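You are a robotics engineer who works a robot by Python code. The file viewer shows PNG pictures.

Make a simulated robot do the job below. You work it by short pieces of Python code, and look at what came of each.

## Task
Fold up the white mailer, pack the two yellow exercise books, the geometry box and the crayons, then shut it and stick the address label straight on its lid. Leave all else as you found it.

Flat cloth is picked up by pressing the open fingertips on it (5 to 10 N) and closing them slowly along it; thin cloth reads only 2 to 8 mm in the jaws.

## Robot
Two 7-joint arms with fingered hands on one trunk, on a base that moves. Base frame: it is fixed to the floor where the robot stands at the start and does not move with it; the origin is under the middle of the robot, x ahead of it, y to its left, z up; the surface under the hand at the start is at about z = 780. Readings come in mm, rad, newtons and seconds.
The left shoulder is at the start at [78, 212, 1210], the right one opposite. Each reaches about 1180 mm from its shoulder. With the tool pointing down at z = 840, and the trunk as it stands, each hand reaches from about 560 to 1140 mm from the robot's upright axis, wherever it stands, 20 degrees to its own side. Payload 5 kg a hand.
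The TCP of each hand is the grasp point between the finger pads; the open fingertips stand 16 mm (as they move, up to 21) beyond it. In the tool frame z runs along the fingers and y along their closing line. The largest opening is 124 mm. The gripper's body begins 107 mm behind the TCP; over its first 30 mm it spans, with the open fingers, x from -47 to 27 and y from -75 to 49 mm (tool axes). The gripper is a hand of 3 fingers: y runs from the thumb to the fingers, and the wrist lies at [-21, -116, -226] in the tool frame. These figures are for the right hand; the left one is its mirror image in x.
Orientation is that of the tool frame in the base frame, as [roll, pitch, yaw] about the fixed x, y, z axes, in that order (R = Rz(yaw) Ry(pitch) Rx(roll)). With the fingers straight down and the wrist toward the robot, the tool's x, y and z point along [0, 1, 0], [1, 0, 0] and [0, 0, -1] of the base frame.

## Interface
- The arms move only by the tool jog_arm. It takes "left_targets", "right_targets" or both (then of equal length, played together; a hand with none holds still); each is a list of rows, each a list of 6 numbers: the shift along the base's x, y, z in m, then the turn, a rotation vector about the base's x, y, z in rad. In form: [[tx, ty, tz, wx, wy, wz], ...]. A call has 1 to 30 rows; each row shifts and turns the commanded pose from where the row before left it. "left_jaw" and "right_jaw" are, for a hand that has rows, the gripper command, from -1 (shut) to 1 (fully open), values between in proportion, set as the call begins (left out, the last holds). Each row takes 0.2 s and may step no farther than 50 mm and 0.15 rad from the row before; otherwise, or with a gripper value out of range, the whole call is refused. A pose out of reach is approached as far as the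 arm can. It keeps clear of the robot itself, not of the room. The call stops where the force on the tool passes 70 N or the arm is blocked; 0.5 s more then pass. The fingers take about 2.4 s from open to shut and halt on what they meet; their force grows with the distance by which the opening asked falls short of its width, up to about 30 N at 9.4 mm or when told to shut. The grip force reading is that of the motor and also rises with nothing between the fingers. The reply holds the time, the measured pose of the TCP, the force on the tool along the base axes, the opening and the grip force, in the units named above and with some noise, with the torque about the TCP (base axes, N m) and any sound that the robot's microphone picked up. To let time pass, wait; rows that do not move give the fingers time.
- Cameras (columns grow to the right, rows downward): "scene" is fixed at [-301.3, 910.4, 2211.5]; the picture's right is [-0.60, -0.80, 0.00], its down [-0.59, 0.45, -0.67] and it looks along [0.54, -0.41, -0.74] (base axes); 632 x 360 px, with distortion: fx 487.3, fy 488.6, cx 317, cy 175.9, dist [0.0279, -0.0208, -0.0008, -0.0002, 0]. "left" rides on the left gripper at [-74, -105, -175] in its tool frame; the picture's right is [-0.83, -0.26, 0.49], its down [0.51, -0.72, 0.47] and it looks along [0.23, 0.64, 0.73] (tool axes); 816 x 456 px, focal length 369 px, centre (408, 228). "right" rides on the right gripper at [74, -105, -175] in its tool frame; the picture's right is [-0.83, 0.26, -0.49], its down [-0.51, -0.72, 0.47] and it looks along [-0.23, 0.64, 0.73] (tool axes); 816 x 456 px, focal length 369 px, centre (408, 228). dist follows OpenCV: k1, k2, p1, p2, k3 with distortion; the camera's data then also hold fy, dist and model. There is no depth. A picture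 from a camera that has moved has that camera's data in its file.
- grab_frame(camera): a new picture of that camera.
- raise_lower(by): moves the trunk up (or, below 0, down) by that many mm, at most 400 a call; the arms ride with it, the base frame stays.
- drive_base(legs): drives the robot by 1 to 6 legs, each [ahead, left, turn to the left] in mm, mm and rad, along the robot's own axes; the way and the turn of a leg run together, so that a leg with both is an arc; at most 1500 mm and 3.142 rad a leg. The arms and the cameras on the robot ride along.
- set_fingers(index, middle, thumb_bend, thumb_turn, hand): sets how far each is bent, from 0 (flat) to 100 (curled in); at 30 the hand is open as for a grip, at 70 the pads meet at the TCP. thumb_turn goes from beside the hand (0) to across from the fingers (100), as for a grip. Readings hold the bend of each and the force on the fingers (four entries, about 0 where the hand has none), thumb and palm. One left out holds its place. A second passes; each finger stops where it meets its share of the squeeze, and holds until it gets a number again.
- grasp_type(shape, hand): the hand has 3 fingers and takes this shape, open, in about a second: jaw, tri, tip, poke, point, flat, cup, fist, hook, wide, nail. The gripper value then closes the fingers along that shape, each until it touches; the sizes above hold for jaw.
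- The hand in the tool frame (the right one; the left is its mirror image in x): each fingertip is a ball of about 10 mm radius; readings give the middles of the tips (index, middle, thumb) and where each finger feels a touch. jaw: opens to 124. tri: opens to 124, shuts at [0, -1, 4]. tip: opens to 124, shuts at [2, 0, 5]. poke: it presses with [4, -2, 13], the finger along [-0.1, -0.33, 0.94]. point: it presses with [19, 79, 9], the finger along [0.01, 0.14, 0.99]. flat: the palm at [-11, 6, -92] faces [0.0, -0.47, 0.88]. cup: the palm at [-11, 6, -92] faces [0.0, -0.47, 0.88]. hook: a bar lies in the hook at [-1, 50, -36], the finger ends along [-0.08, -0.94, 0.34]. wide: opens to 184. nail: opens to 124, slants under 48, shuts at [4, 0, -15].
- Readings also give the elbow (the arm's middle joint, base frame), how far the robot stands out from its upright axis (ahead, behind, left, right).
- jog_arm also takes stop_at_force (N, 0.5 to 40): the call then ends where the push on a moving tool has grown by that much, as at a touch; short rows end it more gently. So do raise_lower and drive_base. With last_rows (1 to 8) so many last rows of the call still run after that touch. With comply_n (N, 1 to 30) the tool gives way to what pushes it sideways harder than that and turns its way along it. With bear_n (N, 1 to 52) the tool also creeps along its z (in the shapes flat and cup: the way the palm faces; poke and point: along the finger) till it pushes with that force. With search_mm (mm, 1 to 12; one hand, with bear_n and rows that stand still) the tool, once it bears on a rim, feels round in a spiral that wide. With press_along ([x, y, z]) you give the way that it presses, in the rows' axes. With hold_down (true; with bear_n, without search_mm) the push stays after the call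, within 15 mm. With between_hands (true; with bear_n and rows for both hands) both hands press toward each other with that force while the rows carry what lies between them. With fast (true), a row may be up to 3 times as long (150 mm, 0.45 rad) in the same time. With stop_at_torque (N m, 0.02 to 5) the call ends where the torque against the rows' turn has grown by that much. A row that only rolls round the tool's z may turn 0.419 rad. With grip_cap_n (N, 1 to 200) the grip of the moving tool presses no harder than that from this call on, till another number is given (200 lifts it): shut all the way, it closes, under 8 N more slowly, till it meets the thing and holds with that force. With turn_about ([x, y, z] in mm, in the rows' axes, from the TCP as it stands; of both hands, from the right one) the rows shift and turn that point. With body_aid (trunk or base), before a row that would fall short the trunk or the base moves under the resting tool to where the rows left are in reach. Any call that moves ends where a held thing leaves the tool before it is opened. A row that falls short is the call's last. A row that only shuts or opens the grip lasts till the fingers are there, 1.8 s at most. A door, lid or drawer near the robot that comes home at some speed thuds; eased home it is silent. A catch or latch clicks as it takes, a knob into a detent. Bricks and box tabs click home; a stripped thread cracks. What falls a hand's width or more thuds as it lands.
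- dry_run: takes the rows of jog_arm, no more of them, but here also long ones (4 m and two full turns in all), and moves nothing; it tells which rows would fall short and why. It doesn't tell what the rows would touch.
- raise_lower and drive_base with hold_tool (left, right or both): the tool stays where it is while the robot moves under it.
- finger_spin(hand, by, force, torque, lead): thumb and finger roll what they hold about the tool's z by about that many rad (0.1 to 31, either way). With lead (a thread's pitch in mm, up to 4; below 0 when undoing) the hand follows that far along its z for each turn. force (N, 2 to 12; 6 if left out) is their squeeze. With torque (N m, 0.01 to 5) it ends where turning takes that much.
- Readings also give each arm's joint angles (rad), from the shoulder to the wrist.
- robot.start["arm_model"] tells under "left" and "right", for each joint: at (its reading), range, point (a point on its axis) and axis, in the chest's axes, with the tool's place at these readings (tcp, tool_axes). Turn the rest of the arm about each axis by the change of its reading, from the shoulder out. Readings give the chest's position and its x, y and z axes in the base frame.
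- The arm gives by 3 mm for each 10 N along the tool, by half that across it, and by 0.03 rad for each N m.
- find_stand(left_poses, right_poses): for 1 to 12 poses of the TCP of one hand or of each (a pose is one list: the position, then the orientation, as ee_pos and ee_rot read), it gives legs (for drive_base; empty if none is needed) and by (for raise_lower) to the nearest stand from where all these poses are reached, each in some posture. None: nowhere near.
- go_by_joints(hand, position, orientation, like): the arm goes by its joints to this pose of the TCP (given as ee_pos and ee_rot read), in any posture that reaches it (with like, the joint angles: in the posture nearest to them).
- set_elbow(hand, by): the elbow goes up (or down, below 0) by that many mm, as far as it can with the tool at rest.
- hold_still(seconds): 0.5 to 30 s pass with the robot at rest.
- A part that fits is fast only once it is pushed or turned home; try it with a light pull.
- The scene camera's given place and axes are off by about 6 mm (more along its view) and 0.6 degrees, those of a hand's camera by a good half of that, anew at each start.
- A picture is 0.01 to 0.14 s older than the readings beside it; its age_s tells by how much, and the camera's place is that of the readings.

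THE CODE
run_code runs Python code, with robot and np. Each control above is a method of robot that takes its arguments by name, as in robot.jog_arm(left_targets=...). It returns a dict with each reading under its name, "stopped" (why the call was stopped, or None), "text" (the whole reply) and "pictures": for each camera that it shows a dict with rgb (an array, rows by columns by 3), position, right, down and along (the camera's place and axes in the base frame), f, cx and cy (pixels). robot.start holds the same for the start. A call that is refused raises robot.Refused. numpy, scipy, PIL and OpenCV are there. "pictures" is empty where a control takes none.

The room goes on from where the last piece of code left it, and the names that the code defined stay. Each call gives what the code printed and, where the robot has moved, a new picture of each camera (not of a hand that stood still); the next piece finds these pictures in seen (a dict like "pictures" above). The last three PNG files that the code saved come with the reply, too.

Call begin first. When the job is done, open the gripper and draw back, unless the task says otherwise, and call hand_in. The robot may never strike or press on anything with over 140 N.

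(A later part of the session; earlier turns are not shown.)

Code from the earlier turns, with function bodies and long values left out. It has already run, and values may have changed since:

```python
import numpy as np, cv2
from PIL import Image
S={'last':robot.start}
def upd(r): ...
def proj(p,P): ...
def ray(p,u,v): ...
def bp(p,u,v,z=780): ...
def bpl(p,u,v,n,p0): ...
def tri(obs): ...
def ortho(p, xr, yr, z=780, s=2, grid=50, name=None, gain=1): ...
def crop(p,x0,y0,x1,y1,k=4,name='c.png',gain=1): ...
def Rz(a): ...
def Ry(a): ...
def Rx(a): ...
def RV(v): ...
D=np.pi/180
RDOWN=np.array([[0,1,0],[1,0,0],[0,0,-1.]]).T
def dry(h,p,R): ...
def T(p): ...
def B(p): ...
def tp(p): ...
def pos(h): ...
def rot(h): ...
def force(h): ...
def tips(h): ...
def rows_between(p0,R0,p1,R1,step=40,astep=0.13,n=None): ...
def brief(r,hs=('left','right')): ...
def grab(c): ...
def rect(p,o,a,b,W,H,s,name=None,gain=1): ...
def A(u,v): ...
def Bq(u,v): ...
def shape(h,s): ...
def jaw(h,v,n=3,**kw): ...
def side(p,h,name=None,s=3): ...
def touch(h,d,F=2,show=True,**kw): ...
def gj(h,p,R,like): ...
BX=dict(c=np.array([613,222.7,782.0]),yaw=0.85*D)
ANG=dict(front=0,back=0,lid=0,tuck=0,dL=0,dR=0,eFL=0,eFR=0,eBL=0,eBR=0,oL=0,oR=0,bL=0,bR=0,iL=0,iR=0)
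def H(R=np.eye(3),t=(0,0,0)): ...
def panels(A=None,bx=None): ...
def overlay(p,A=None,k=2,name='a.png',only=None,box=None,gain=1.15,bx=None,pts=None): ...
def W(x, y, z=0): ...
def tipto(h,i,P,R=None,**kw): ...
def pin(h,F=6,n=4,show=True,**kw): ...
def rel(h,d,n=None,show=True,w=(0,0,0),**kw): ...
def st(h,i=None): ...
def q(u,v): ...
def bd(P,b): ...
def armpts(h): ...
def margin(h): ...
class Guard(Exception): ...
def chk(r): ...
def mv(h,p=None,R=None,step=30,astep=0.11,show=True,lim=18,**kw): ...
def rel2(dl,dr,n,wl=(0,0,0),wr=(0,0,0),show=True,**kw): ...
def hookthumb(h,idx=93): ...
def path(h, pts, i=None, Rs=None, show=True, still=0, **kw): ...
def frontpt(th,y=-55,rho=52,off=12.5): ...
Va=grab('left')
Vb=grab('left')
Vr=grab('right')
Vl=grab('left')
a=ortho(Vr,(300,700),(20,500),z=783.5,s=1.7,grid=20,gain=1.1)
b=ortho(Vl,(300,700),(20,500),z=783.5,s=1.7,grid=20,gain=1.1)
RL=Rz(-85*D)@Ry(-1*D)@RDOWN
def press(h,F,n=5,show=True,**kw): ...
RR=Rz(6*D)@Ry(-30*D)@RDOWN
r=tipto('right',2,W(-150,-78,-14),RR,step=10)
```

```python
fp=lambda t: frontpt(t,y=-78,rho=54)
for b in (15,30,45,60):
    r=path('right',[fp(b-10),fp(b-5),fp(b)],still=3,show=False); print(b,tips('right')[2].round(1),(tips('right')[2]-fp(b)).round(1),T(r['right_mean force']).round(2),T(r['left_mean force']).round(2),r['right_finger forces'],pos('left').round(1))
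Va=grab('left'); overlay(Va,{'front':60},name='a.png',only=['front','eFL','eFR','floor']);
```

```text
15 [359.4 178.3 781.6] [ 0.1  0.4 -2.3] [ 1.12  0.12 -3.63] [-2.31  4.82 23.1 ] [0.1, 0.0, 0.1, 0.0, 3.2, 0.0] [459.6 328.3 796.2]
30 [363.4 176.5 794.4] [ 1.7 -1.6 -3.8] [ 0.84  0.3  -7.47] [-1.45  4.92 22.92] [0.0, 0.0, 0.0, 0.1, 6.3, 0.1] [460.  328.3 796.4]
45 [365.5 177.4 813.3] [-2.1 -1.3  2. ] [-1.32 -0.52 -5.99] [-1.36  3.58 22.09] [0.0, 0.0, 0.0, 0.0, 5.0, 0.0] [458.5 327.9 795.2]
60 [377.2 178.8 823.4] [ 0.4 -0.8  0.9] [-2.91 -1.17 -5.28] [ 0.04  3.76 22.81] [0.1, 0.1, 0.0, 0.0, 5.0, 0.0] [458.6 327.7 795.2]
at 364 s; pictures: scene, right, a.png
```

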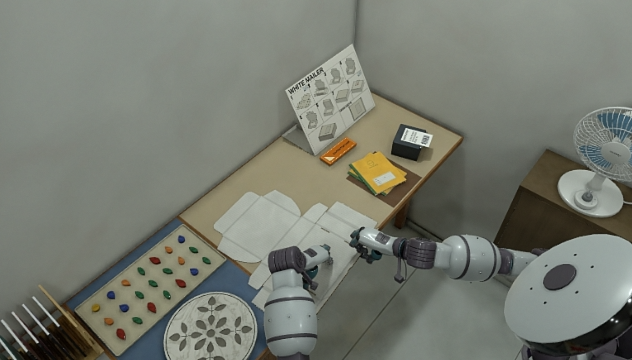

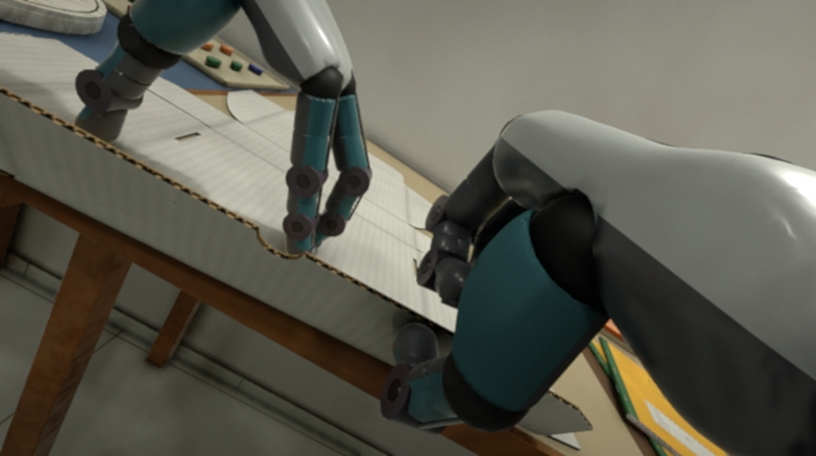

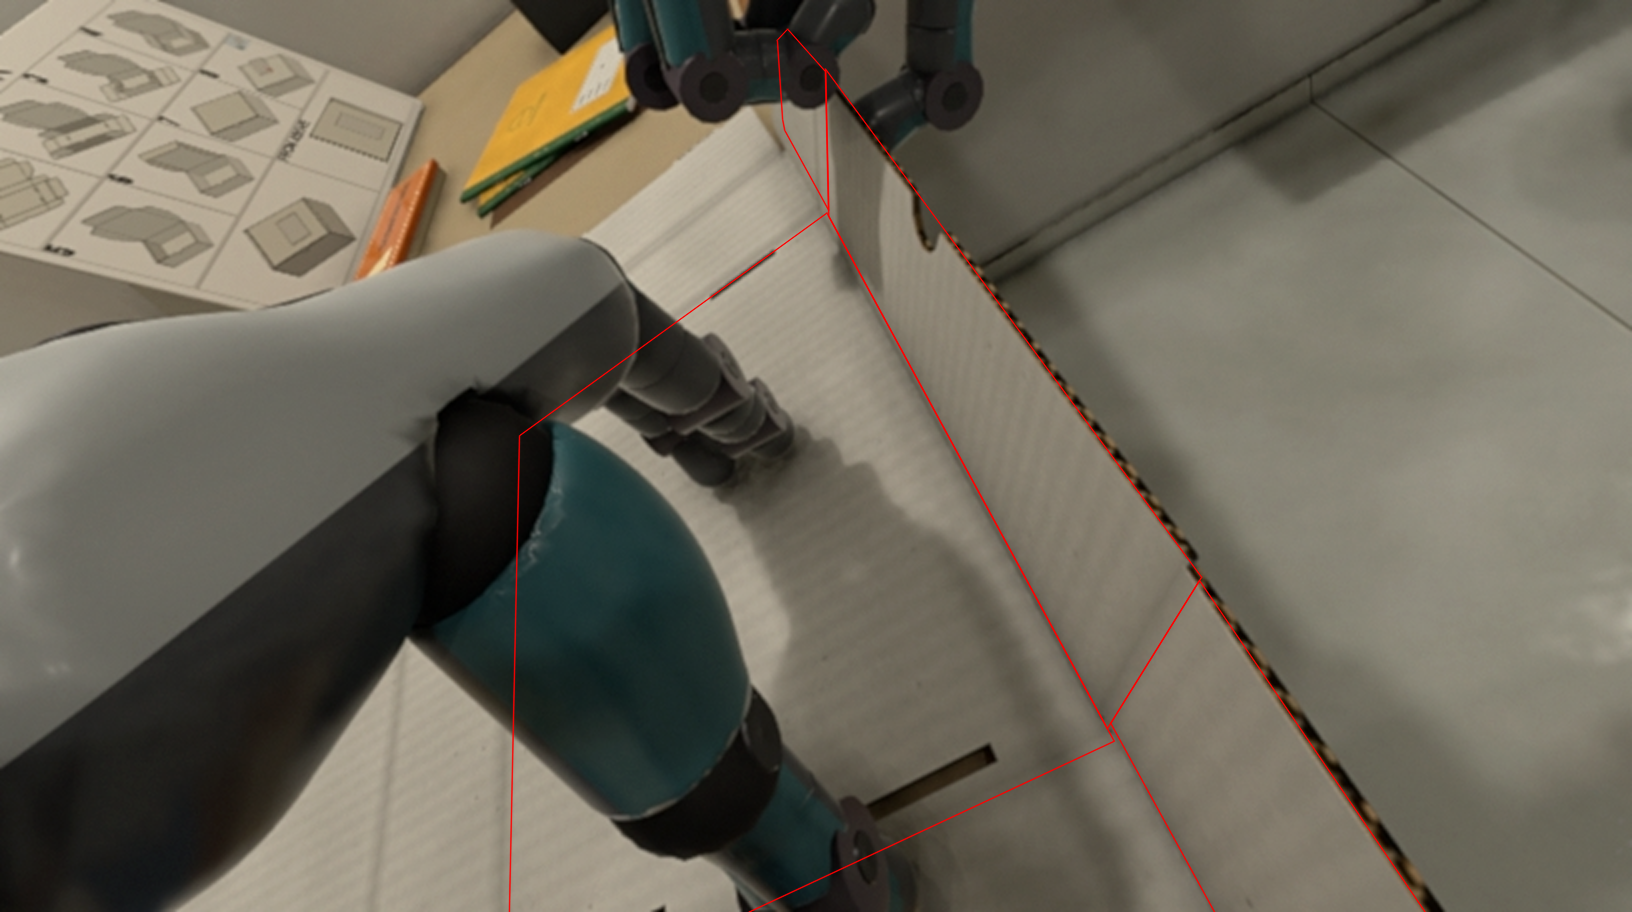

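```python
for b in (75,90,105):
    r=path('right',[fp(b-10),fp(b-5),fp(b)],still=3,show=False); print(b,(tips('right')[2]-fp(b)).round(1),T(r['right_mean force']).round(2),T(r['left_mean force']).round(2),r['right_finger forces'])
Va=grab('left')
for b in (95,85,75,65,55):
    r=path('right',[fp(b+5),fp(b)],still=3,show=False); print(b,(tips('right')[2]-fp(b)).round(1),T(r['right_mean force']).round(2),r['right_finger forces'])
    if r['right_finger forces'][4]<0.2: break
Vb=grab('left')
overlay(Va,{'front':105},name='a.png',only=['front','eFL','eFR','floor']);overlay(Vb,{'front':70},name='b.png',only=['front','eFL','eFR','floor']);
```

```text
75 [-2.2  1.3  1.1] [-3.99 -1.74 -2.66] [ 0.52  2.26 21.56] [0.0, 0.0, 0.0, 0.1, 5.1, 0.0]
90 [0.5 1.9 1.9] [-4.77 -0.33 -1.85] [ 1.08  2.49 21.54] [0.0, 0.0, 0.1, 0.0, 4.4, 0.0]
105 [ 0.1 -0.5  0. ] [-5.08  0.39 -1.76] [ 1.76  1.76 21.67] [0.1, 0.0, 0.1, 0.1, 6.7, 0.1]
95 [ 2.6 -1.1  0.5] [-2.16  0.86  1.37] [0.0, 0.0, 0.1, 0.0, 3.1, 0.1]
85 [-0.5 -1.2  0.3] [-1.31 -0.42  0.26] [0.1, 0.1, 0.0, 0.0, 1.0, 0.1]
75 [ 0.1 -0.7 -0.5] [-0.25 -0.38  0.28] [0.0, 0.0, 0.1, 0.0, 0.3, 0.0]
65 [2.8 2.3 2.5] [-0.08  0.11 -0.17] [0.0, 0.0, 0.0, 0.0, 0.1, 0.0]
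at 378 s; pictures: scene, right, a.png, b.png
```

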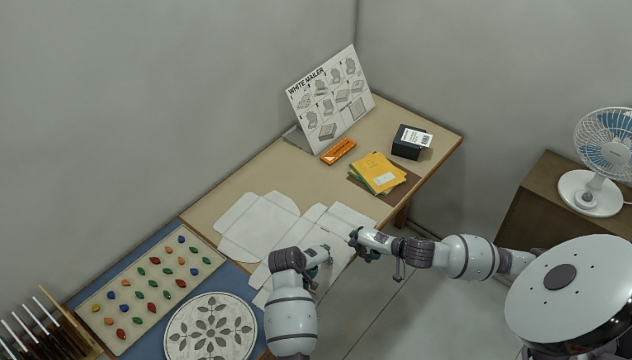

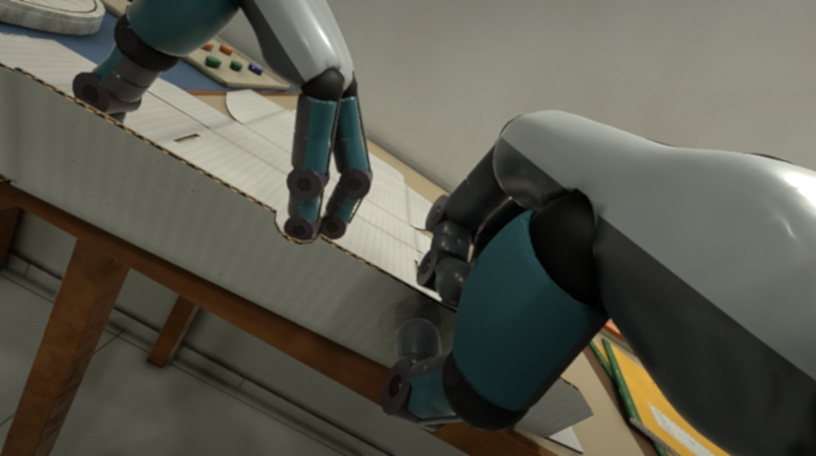

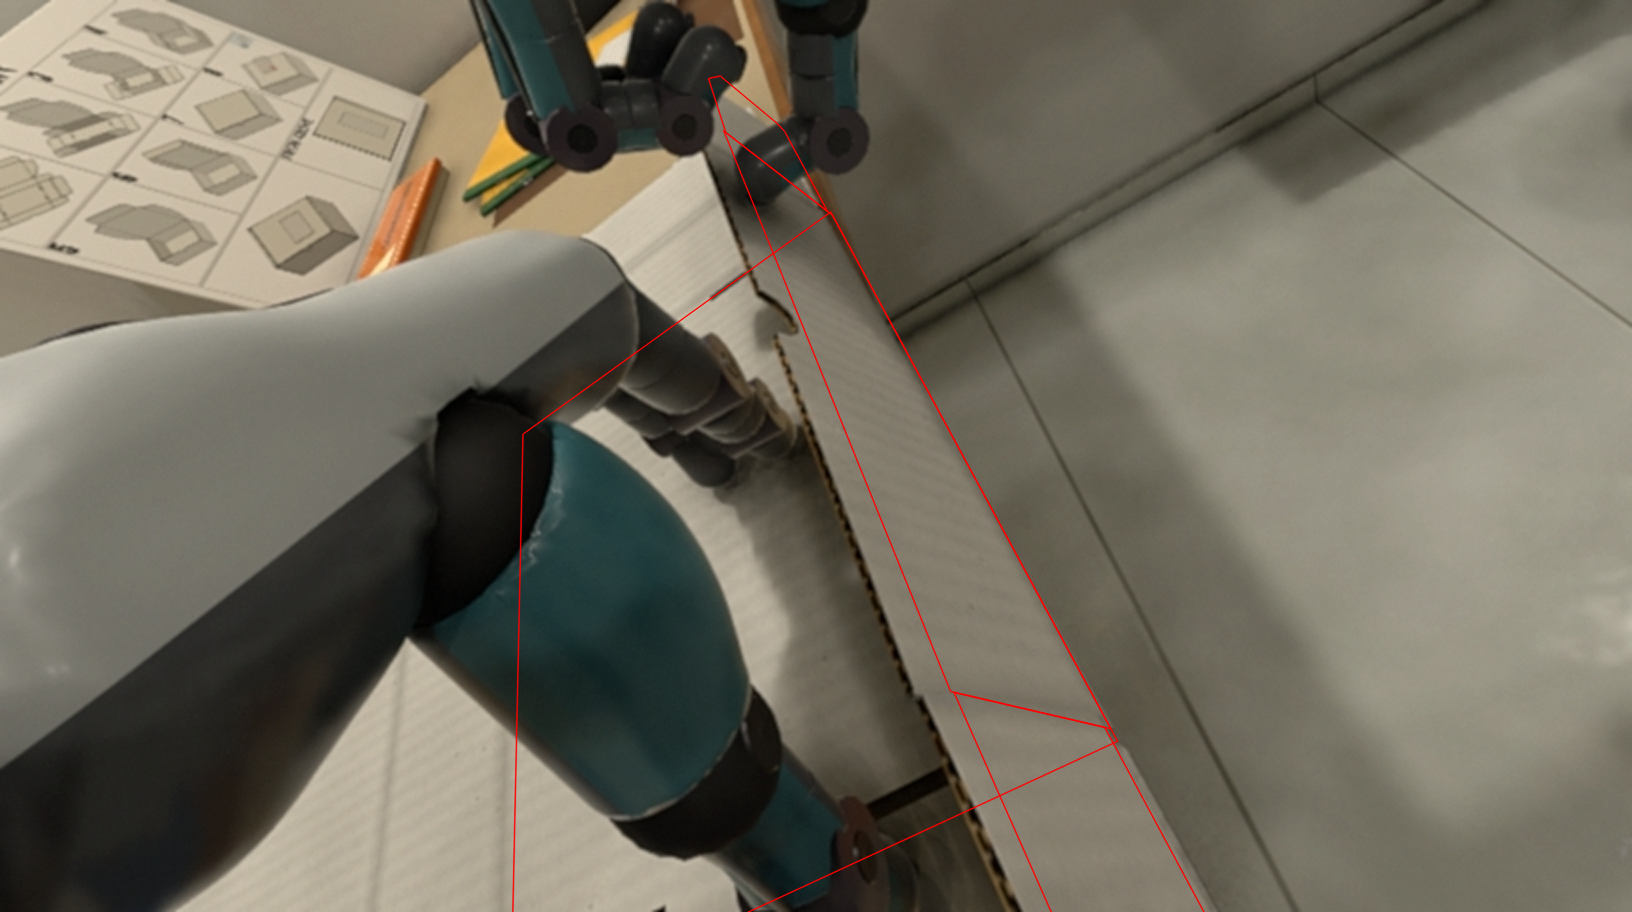

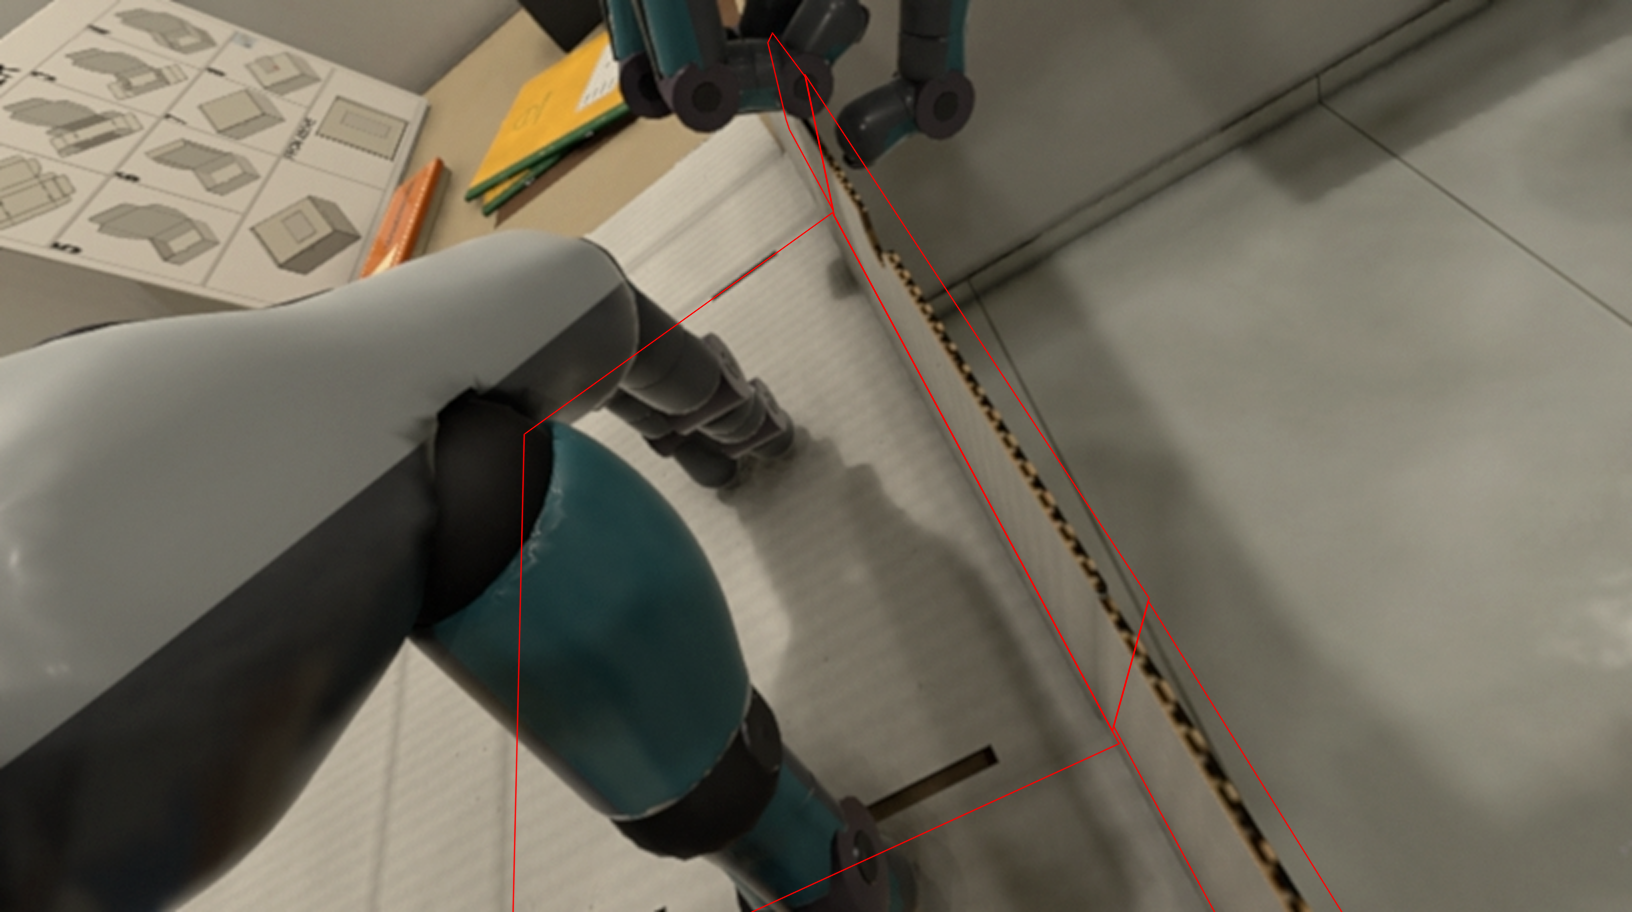

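```python
r=path('right',[fp(t) for t in np.arange(75,119,4.3)],still=6); print(T(r['right_mean force']).round(2))
Va=grab('left')
r=path('right',[fp(t) for t in np.arange(114,60,-6)],still=3)
Vb=grab('left');Vr=grab('right')
im1=overlay(Va,{'front':125},name=None,only=['front','eFL','eFR','floor'],box=(300,0,700,456));im2=overlay(Vb,{'front':90},name=None,only=['front','eFL','eFR','floor'],box=(300,0,700,456))
Image.fromarray(np.hstack([im1,im2])).save('a.png')
overlay(Vr,{'front':90},name='b.png',only=['front','eFL','eFR','floor']);
```

```text
right tip=[424.5 184.  832.6] F=[-4.7  0.2  0.1] ff=[0.0, 0.0, 0.0, 0.0, 6.1, 0.0] touch=[None, None, [-2.7, -22.8, -5.8]] 
[-4.96 -0.39 -0.25]
right tip=[384.3 179.3 826.7] F=[0.5 0.8 0.1] ff=[0.1, 0.1, 0.1, 0.0, 0.0, 0.0] touch=None
at 388 s; pictures: scene, a.png, b.png
```

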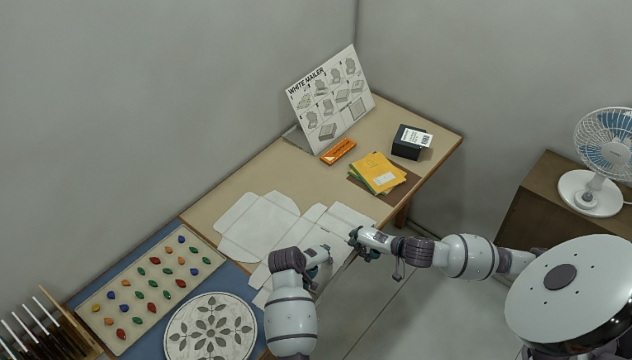

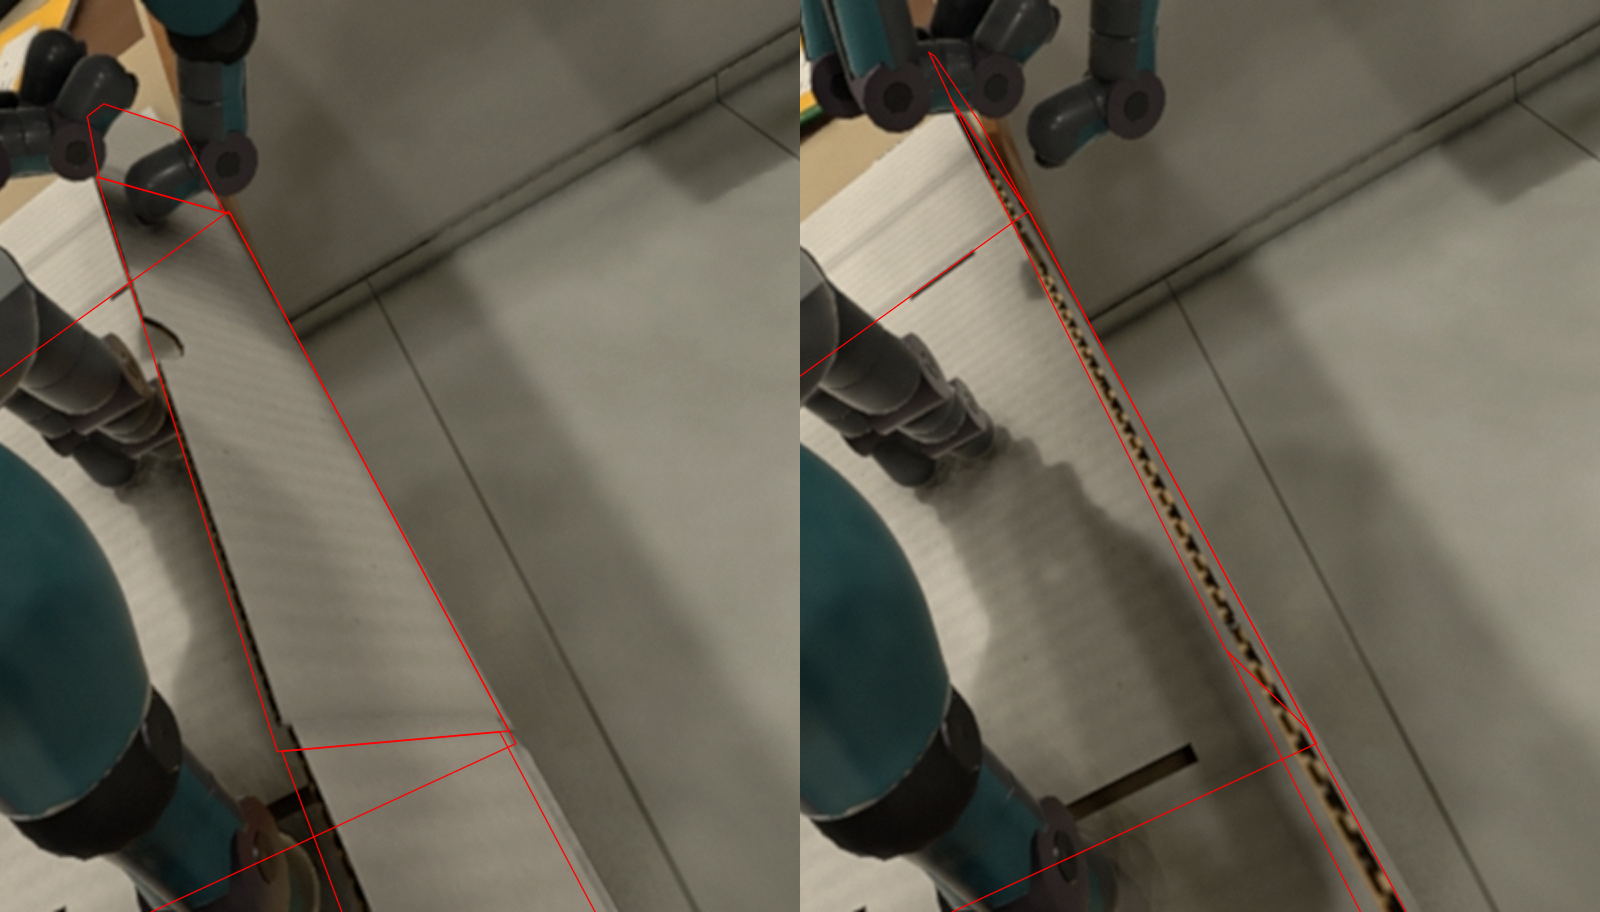

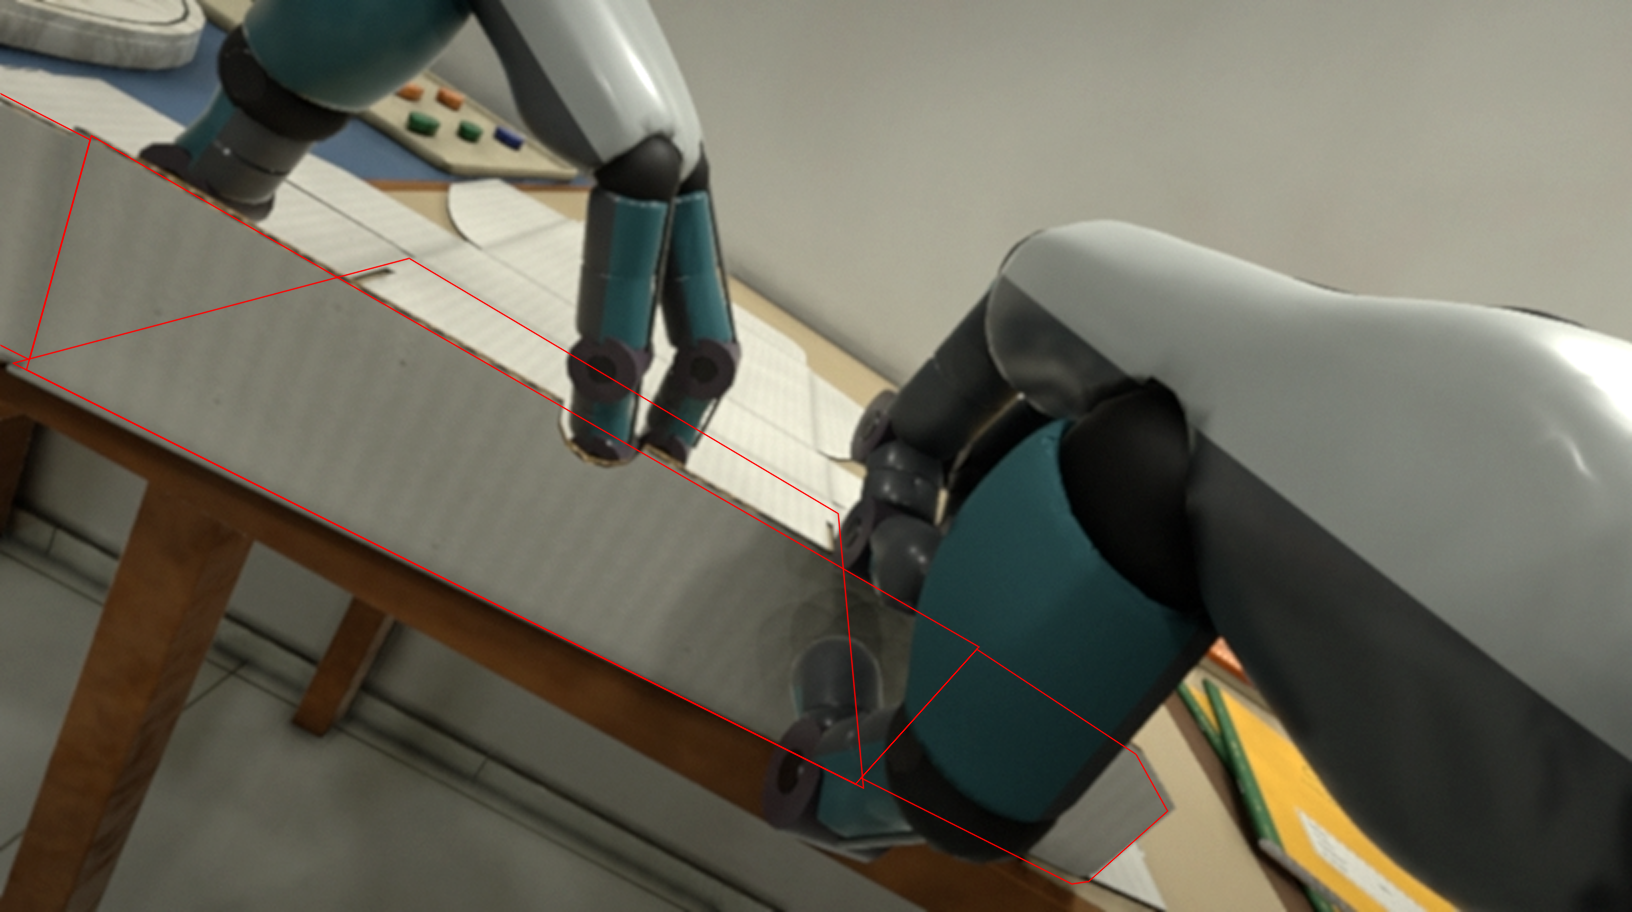

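```python
r=path('right',[fp(t) for t in np.arange(80,123,4.2)],still=5); print(T(r['right_mean force']).round(2), r['left_finger forces'])
r=path('right',[fp(t) for t in np.arange(118,60,-6)],still=2)
Vb=grab('left')
r=rel('right',[-25,0,0],n=3,show=False)
r=rel('right',[0,-20,90],n=5,show=False)
r=rel('left',[0,0,12],n=6,show=False); r=rel('left',[0,0,100],n=5,show=False)
r=mv('right',[430,80,920],Rz(25*D)@Ry(-10*D)@RDOWN)
r=mv('left',[430,430,930],Rz(-40*D)@Ry(-5*D)@RDOWN)
Vl=grab('left');Vr=grab('right')
ANG['front']=90
overlay(Vl,name='a.png',k=1.8);overlay(Vr,name='b.png',k=1.8);
```

```text
right tip=[428.5 185.6 832.5] F=[-5.5 -0.9 -1.8] ff=[0.0, 0.1, 0.0, 0.0, 6.2, 0.0] touch=[None, None, [-2.5, -22.7, -3.9]] 
[-5.22 -1.08 -0.92] [0.0, 12.9, 0.0, 0.0, 8.8, 0.0]
right tip=[382.3 179.4 828.8] F=[ 0.2 -0.  -0.1] ff=[0.0, 0.0, 0.1, 0.0, 0.0, 0.0] touch=None 
t=408.8 stopped=None
 right: p=[428.4  79.1 919.9] rv=[ 2.2 -9.5 25.1] F=[ 0.3  0.  -1. ] w=25.4 gf=0.0 ff=[0.0, 0.0, 0.0, 0.0, 0.0, 0.0] elb=[ -47. -251. 1005.]
   margin 78 cabinet
t=412.2 stopped=None
 left: p=[431.3 429.8 928.7] rv=[ -1.9  -5.3 -40.1] F=[-0.6  0.1 -1.1] w=116.8 gf=0.1 ff=[0.1, 0.0, 0.0, 0.1, 0.0, 0.1] elb=[ 83. 830. 939.]
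   margin 251 table
at 414 s; pictures: scene, right, left, a.png, b.png
```

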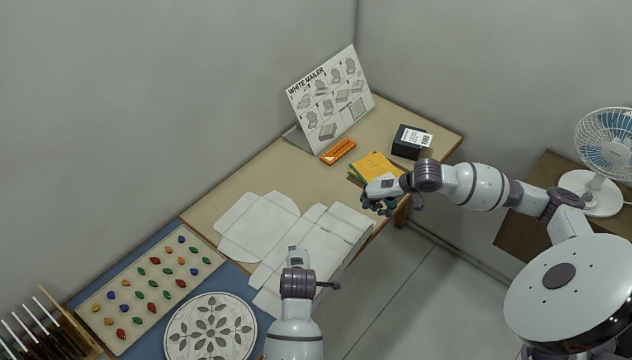

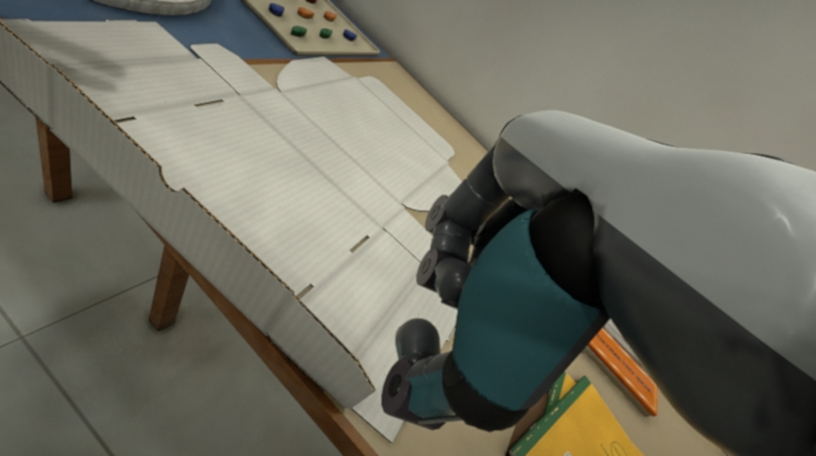

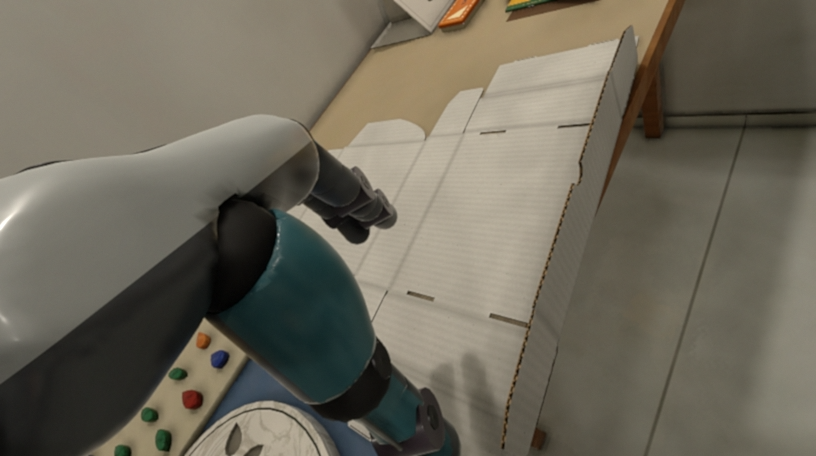

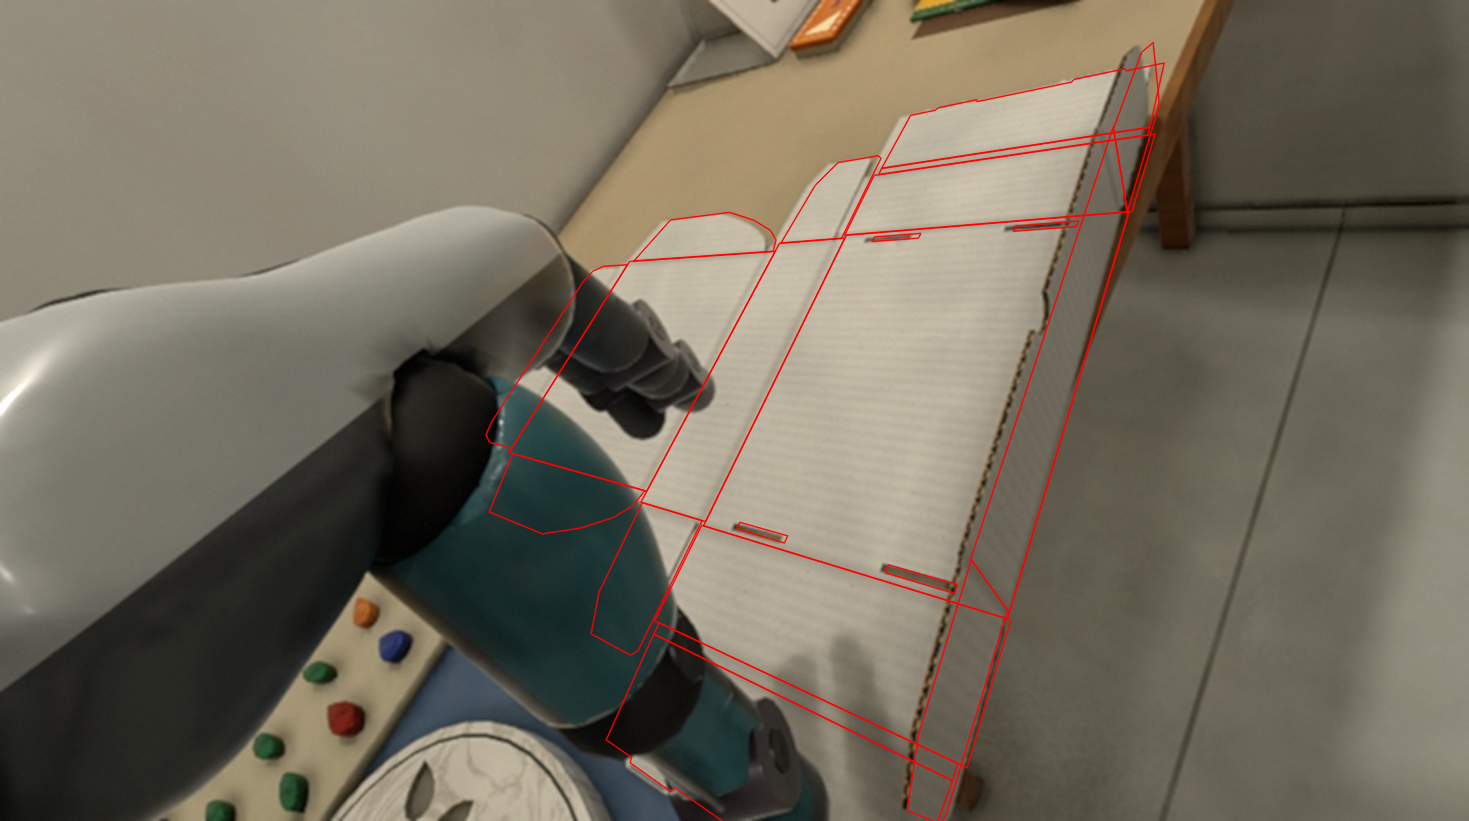

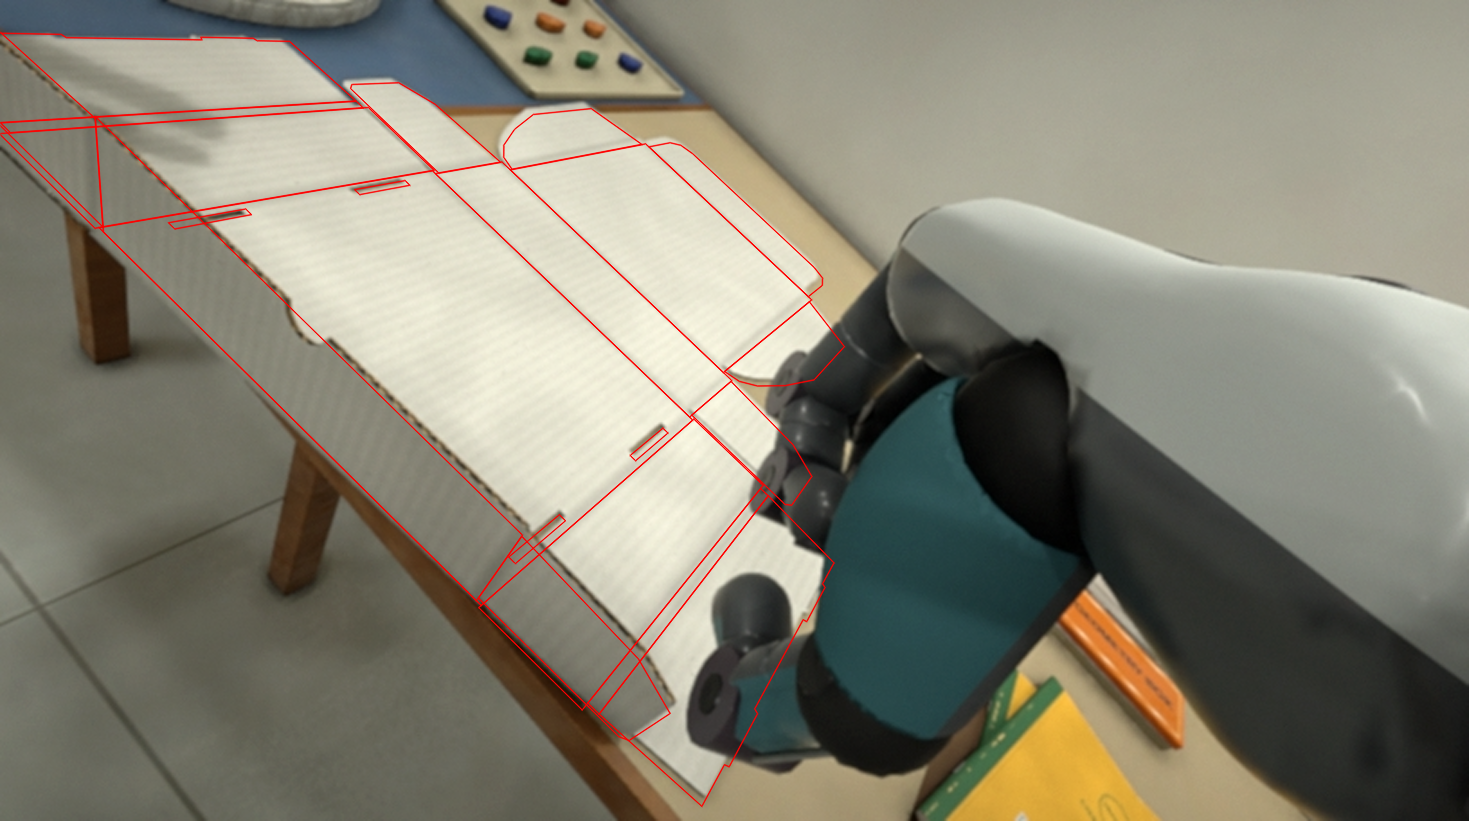

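```python
BX['c']=np.array([503.5,271,782.]);BX['yaw']=5.9*D; ANG['front']=93
r=upd(robot.drive_base(legs=[[160,0,0]])); print(T(r['robot x, y, heading'][:2]+[0]),margin('right'))
shape('right','jaw'); r=jaw('right',-0.3)
def hookindex(h):
    shape(h,'nail'); r=jaw(h,-0.4)
    r=upd(robot.set_fingers(thumb_bend=10,thumb_turn=30,hand=h)); r=upd(robot.hold_still(seconds=1.5)); print(r[h+'_fingertips'],r[h+'_bend']); S['i'+h]=0
hookindex('left')
dry('right',[380,232,815],Rz(0)@RDOWN)
dry('right',[385,232,800],Rz(0)@Ry(-14*D)@RDOWN)
dry('left',[870,310,800],Rz(-10*D)@Ry(15*D)@RDOWN)
```

```text
[-135.19420112  360.71959745    0.        ] (np.float64(78.1760623024548), 'cabinet')
jaw [[7.7, 70.7, 4.3], [-16.2, 70.9, 5.2], [-0.2, -72.3, 2.2]] [30.0, 30.0, 33.0, 97.0] 119.1
nail [[-0.1, 67.3, 3.7], [13.5, -4.6, -56.9], [-0.4, -71.9, 1.3]] [32.0, 93.0, 34.0, 97.0] 112.8
[[-3.6, 29.1, -15.0], [13.5, -4.6, -56.9], [-55.0, -91.8, -14.8]] [70.0, 93.0, 15.0, 70.0]
every row is in reach
right fingertips at the last pose, as now bent (base frame): [[348.0, 324.0, 811.0], [353.0, 302.0, 811.0], [289.0, 303.0, 812.0]]
every row is in reach
right fingertips at the last pose, as now bent (base frame): [[353.0, 325.0, 803.0], [359.0, 303.0, 803.0], [295.0, 304.0, 790.0]]
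every row is in reach
left fingertips at the last pose, as now bent (base frame): [[812.0, 491.0, 806.0], [790.0, 507.0, 855.0], [698.0, 435.0, 837.0]]
at 430 s; pictures: scene, right, left
```

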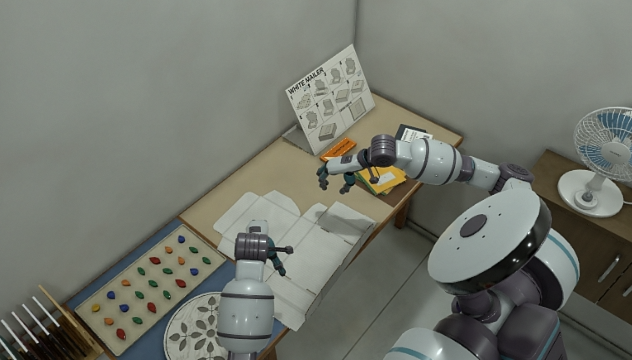

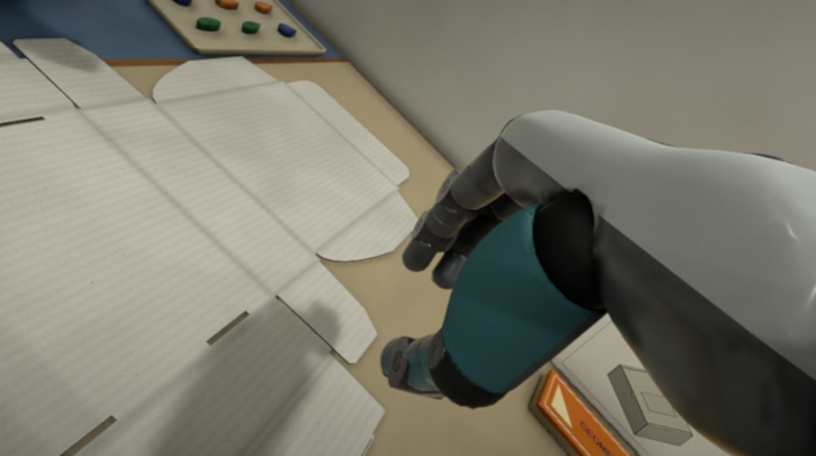

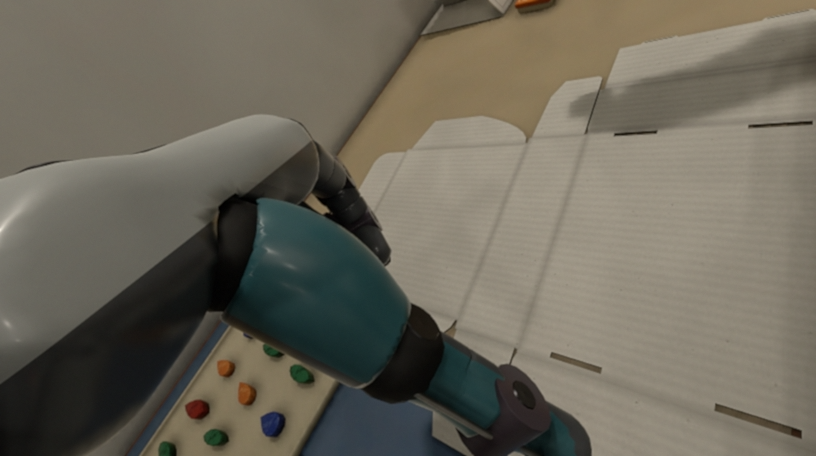

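```python
r=mv('left',[620,480,960],Rz(-35*D)@RDOWN)
RR=Rz(6*D)@RDOWN
r=mv('right',W(-94,-35,110),RR)
r=mv('right',W(-94,-35,38),RR,step=15)
Vr=grab('right'); overlay(Vr,name='a.png',k=1.5,pts=tips('right'))
r=jaw('right',-1,n=4,grip_cap_n=20); brief(r,('right',)); print(r['right_fingertips'])
```

```text
t=431.2 stopped=None
 left: p=[618.9 481.3 958.6] rv=[ -0.2   0.2 -35.1] F=[ 0.8 -0.5 -0.5] w=124.8 gf=0.1 ff=[0.0, 0.0, 0.0, 0.1, 0.0, 0.0] elb=[259. 837. 972.]
   margin 176 table
t=436.8 stopped=None
 right: p=[414.2 224.4 892.7] rv=[-0.3 -0.4  5.9] F=[-0.5  1.   0.4] w=43.0 gf=0.1 ff=[0.0, 0.0, 0.1, 0.0, 0.1, 0.0] elb=[ 146. -176.  928.]
   margin 117 cabinet
t=438.2 stopped=None
 right: p=[411.9 228.9 820.8] rv=[0.3 0.2 6. ] F=[-1.   0.7 -0.7] w=43.0 gf=0.0 ff=[0.0, 0.1, 0.0, 0.0, 0.0, 0.0] elb=[ 112. -179.  903.]
   margin 111 cabinet
t=441.2 stopped=None
 right: p=[411.8 229.  820.8] rv=[0.3 0.2 6. ] F=[-0.7  0.8  0. ] w=0.0 gf=20.3 ff=[11.5, 6.0, 0.1, 0.1, 17.4, 0.1] elb=[ 112. -179.  903.]
  ! right_touch: [[8.5, -1.3, 4.5], [-16.7, -2.4, 3.7], [-1.0, -4.8, 2.9]]
[[8.1, 4.1, 4.3], [-16.3, 4.9, 4.2], [0.0, -12.9, 2.9]]
at 441 s; pictures: scene, right, left, a.png
```

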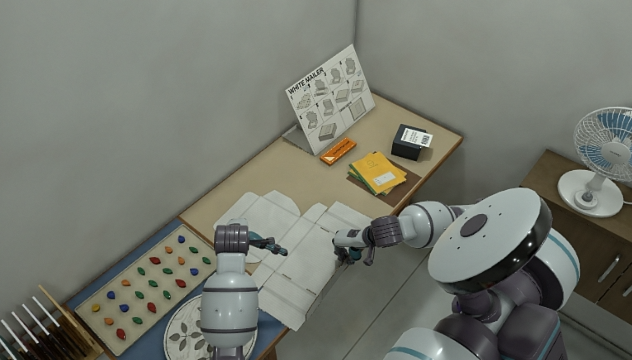

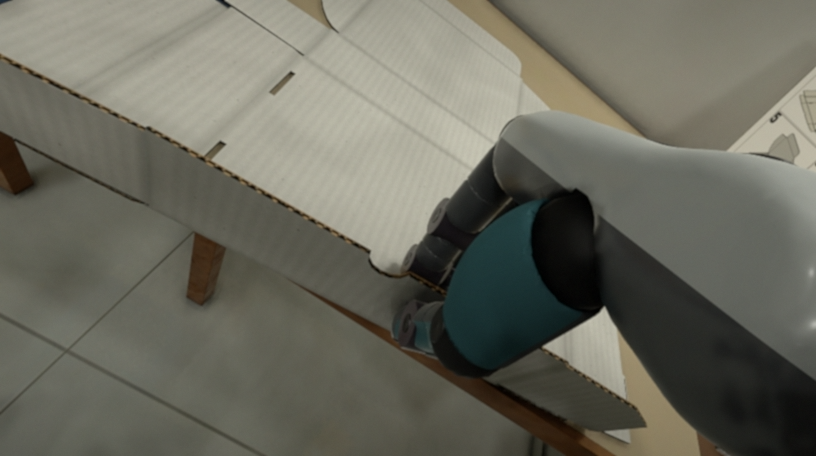

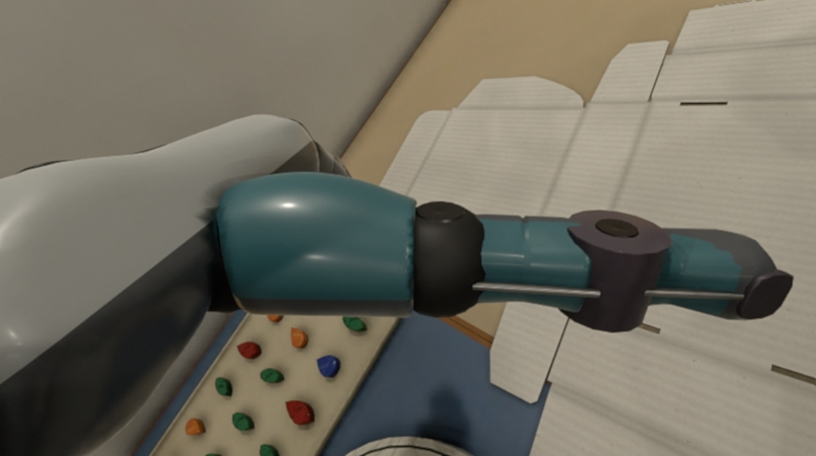

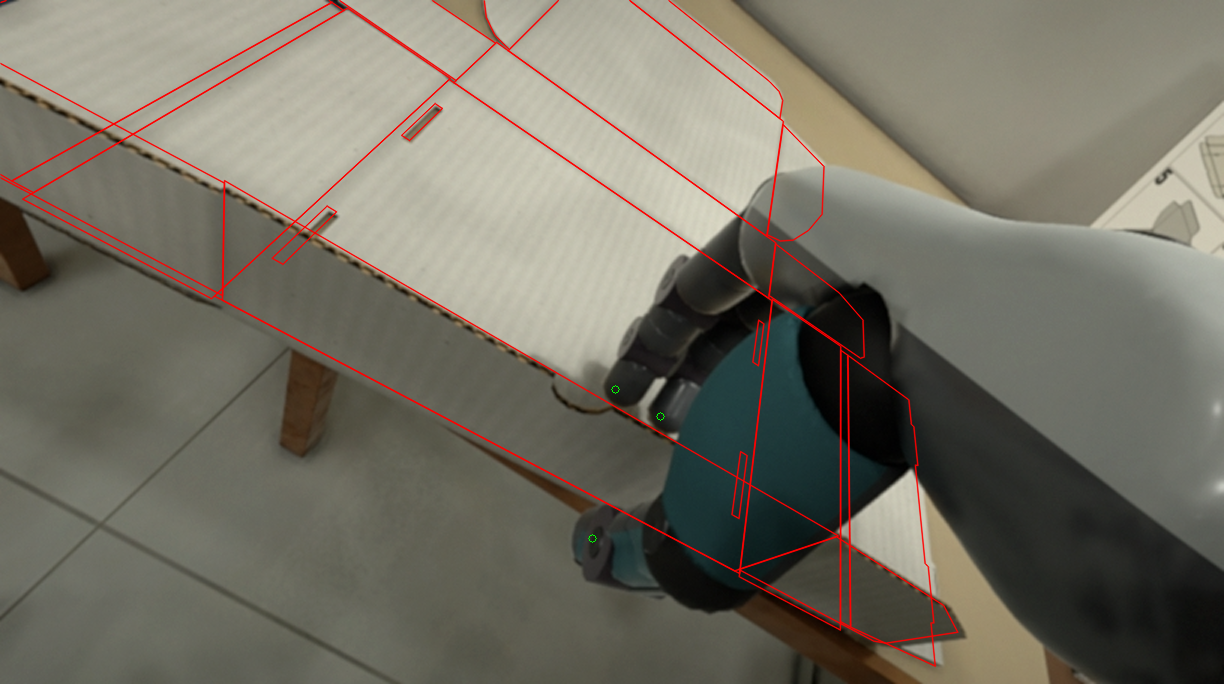

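```python
r=upd(robot.set_fingers(thumb_bend=5,thumb_turn=100,hand='left'))
def carry(h,c,yaw,step=5,**kw):
    Rd=Rz(yaw-BX['yaw']); c=np.array([c[0],c[1],782.])
    p=c+Rd@(pos(h)-BX['c']); r=mv(h,p,Rd@rot(h),step=step,astep=0.015,**kw); BX['c']=c;BX['yaw']=yaw; return r
r=carry('right',(477,266),0.6*D)
r=upd(robot.hold_still(seconds=1)); print(r['left_fingertips'])
Vl=grab('left');Vr=grab('right')
overlay(Vl,name='a.png',k=1.5);overlay(Vr,name='b.png',k=1.5);
```

```text
t=444.5 stopped=None
 right: p=[383.4 232.8 820.4] rv=[0.2 0.5 0.8] F=[-0.5  0.4  1.2] w=0.0 gf=20.0 ff=[10.6, 7.3, 0.0, 0.0, 17.4, 0.1] elb=[ 106. -174.  891.]
  ! right_touch: [[9.2, -2.9, 5.1], [-16.9, -1.6, 5.0], [0.1, -5.2, 2.1]]
   margin 116 cabinet
[[-3.6, 29.1, -15.0], [13.5, -4.6, -56.9], [-2.3, -94.2, -7.0]]
at 446 s; pictures: scene, right, left, a.png, b.png
```

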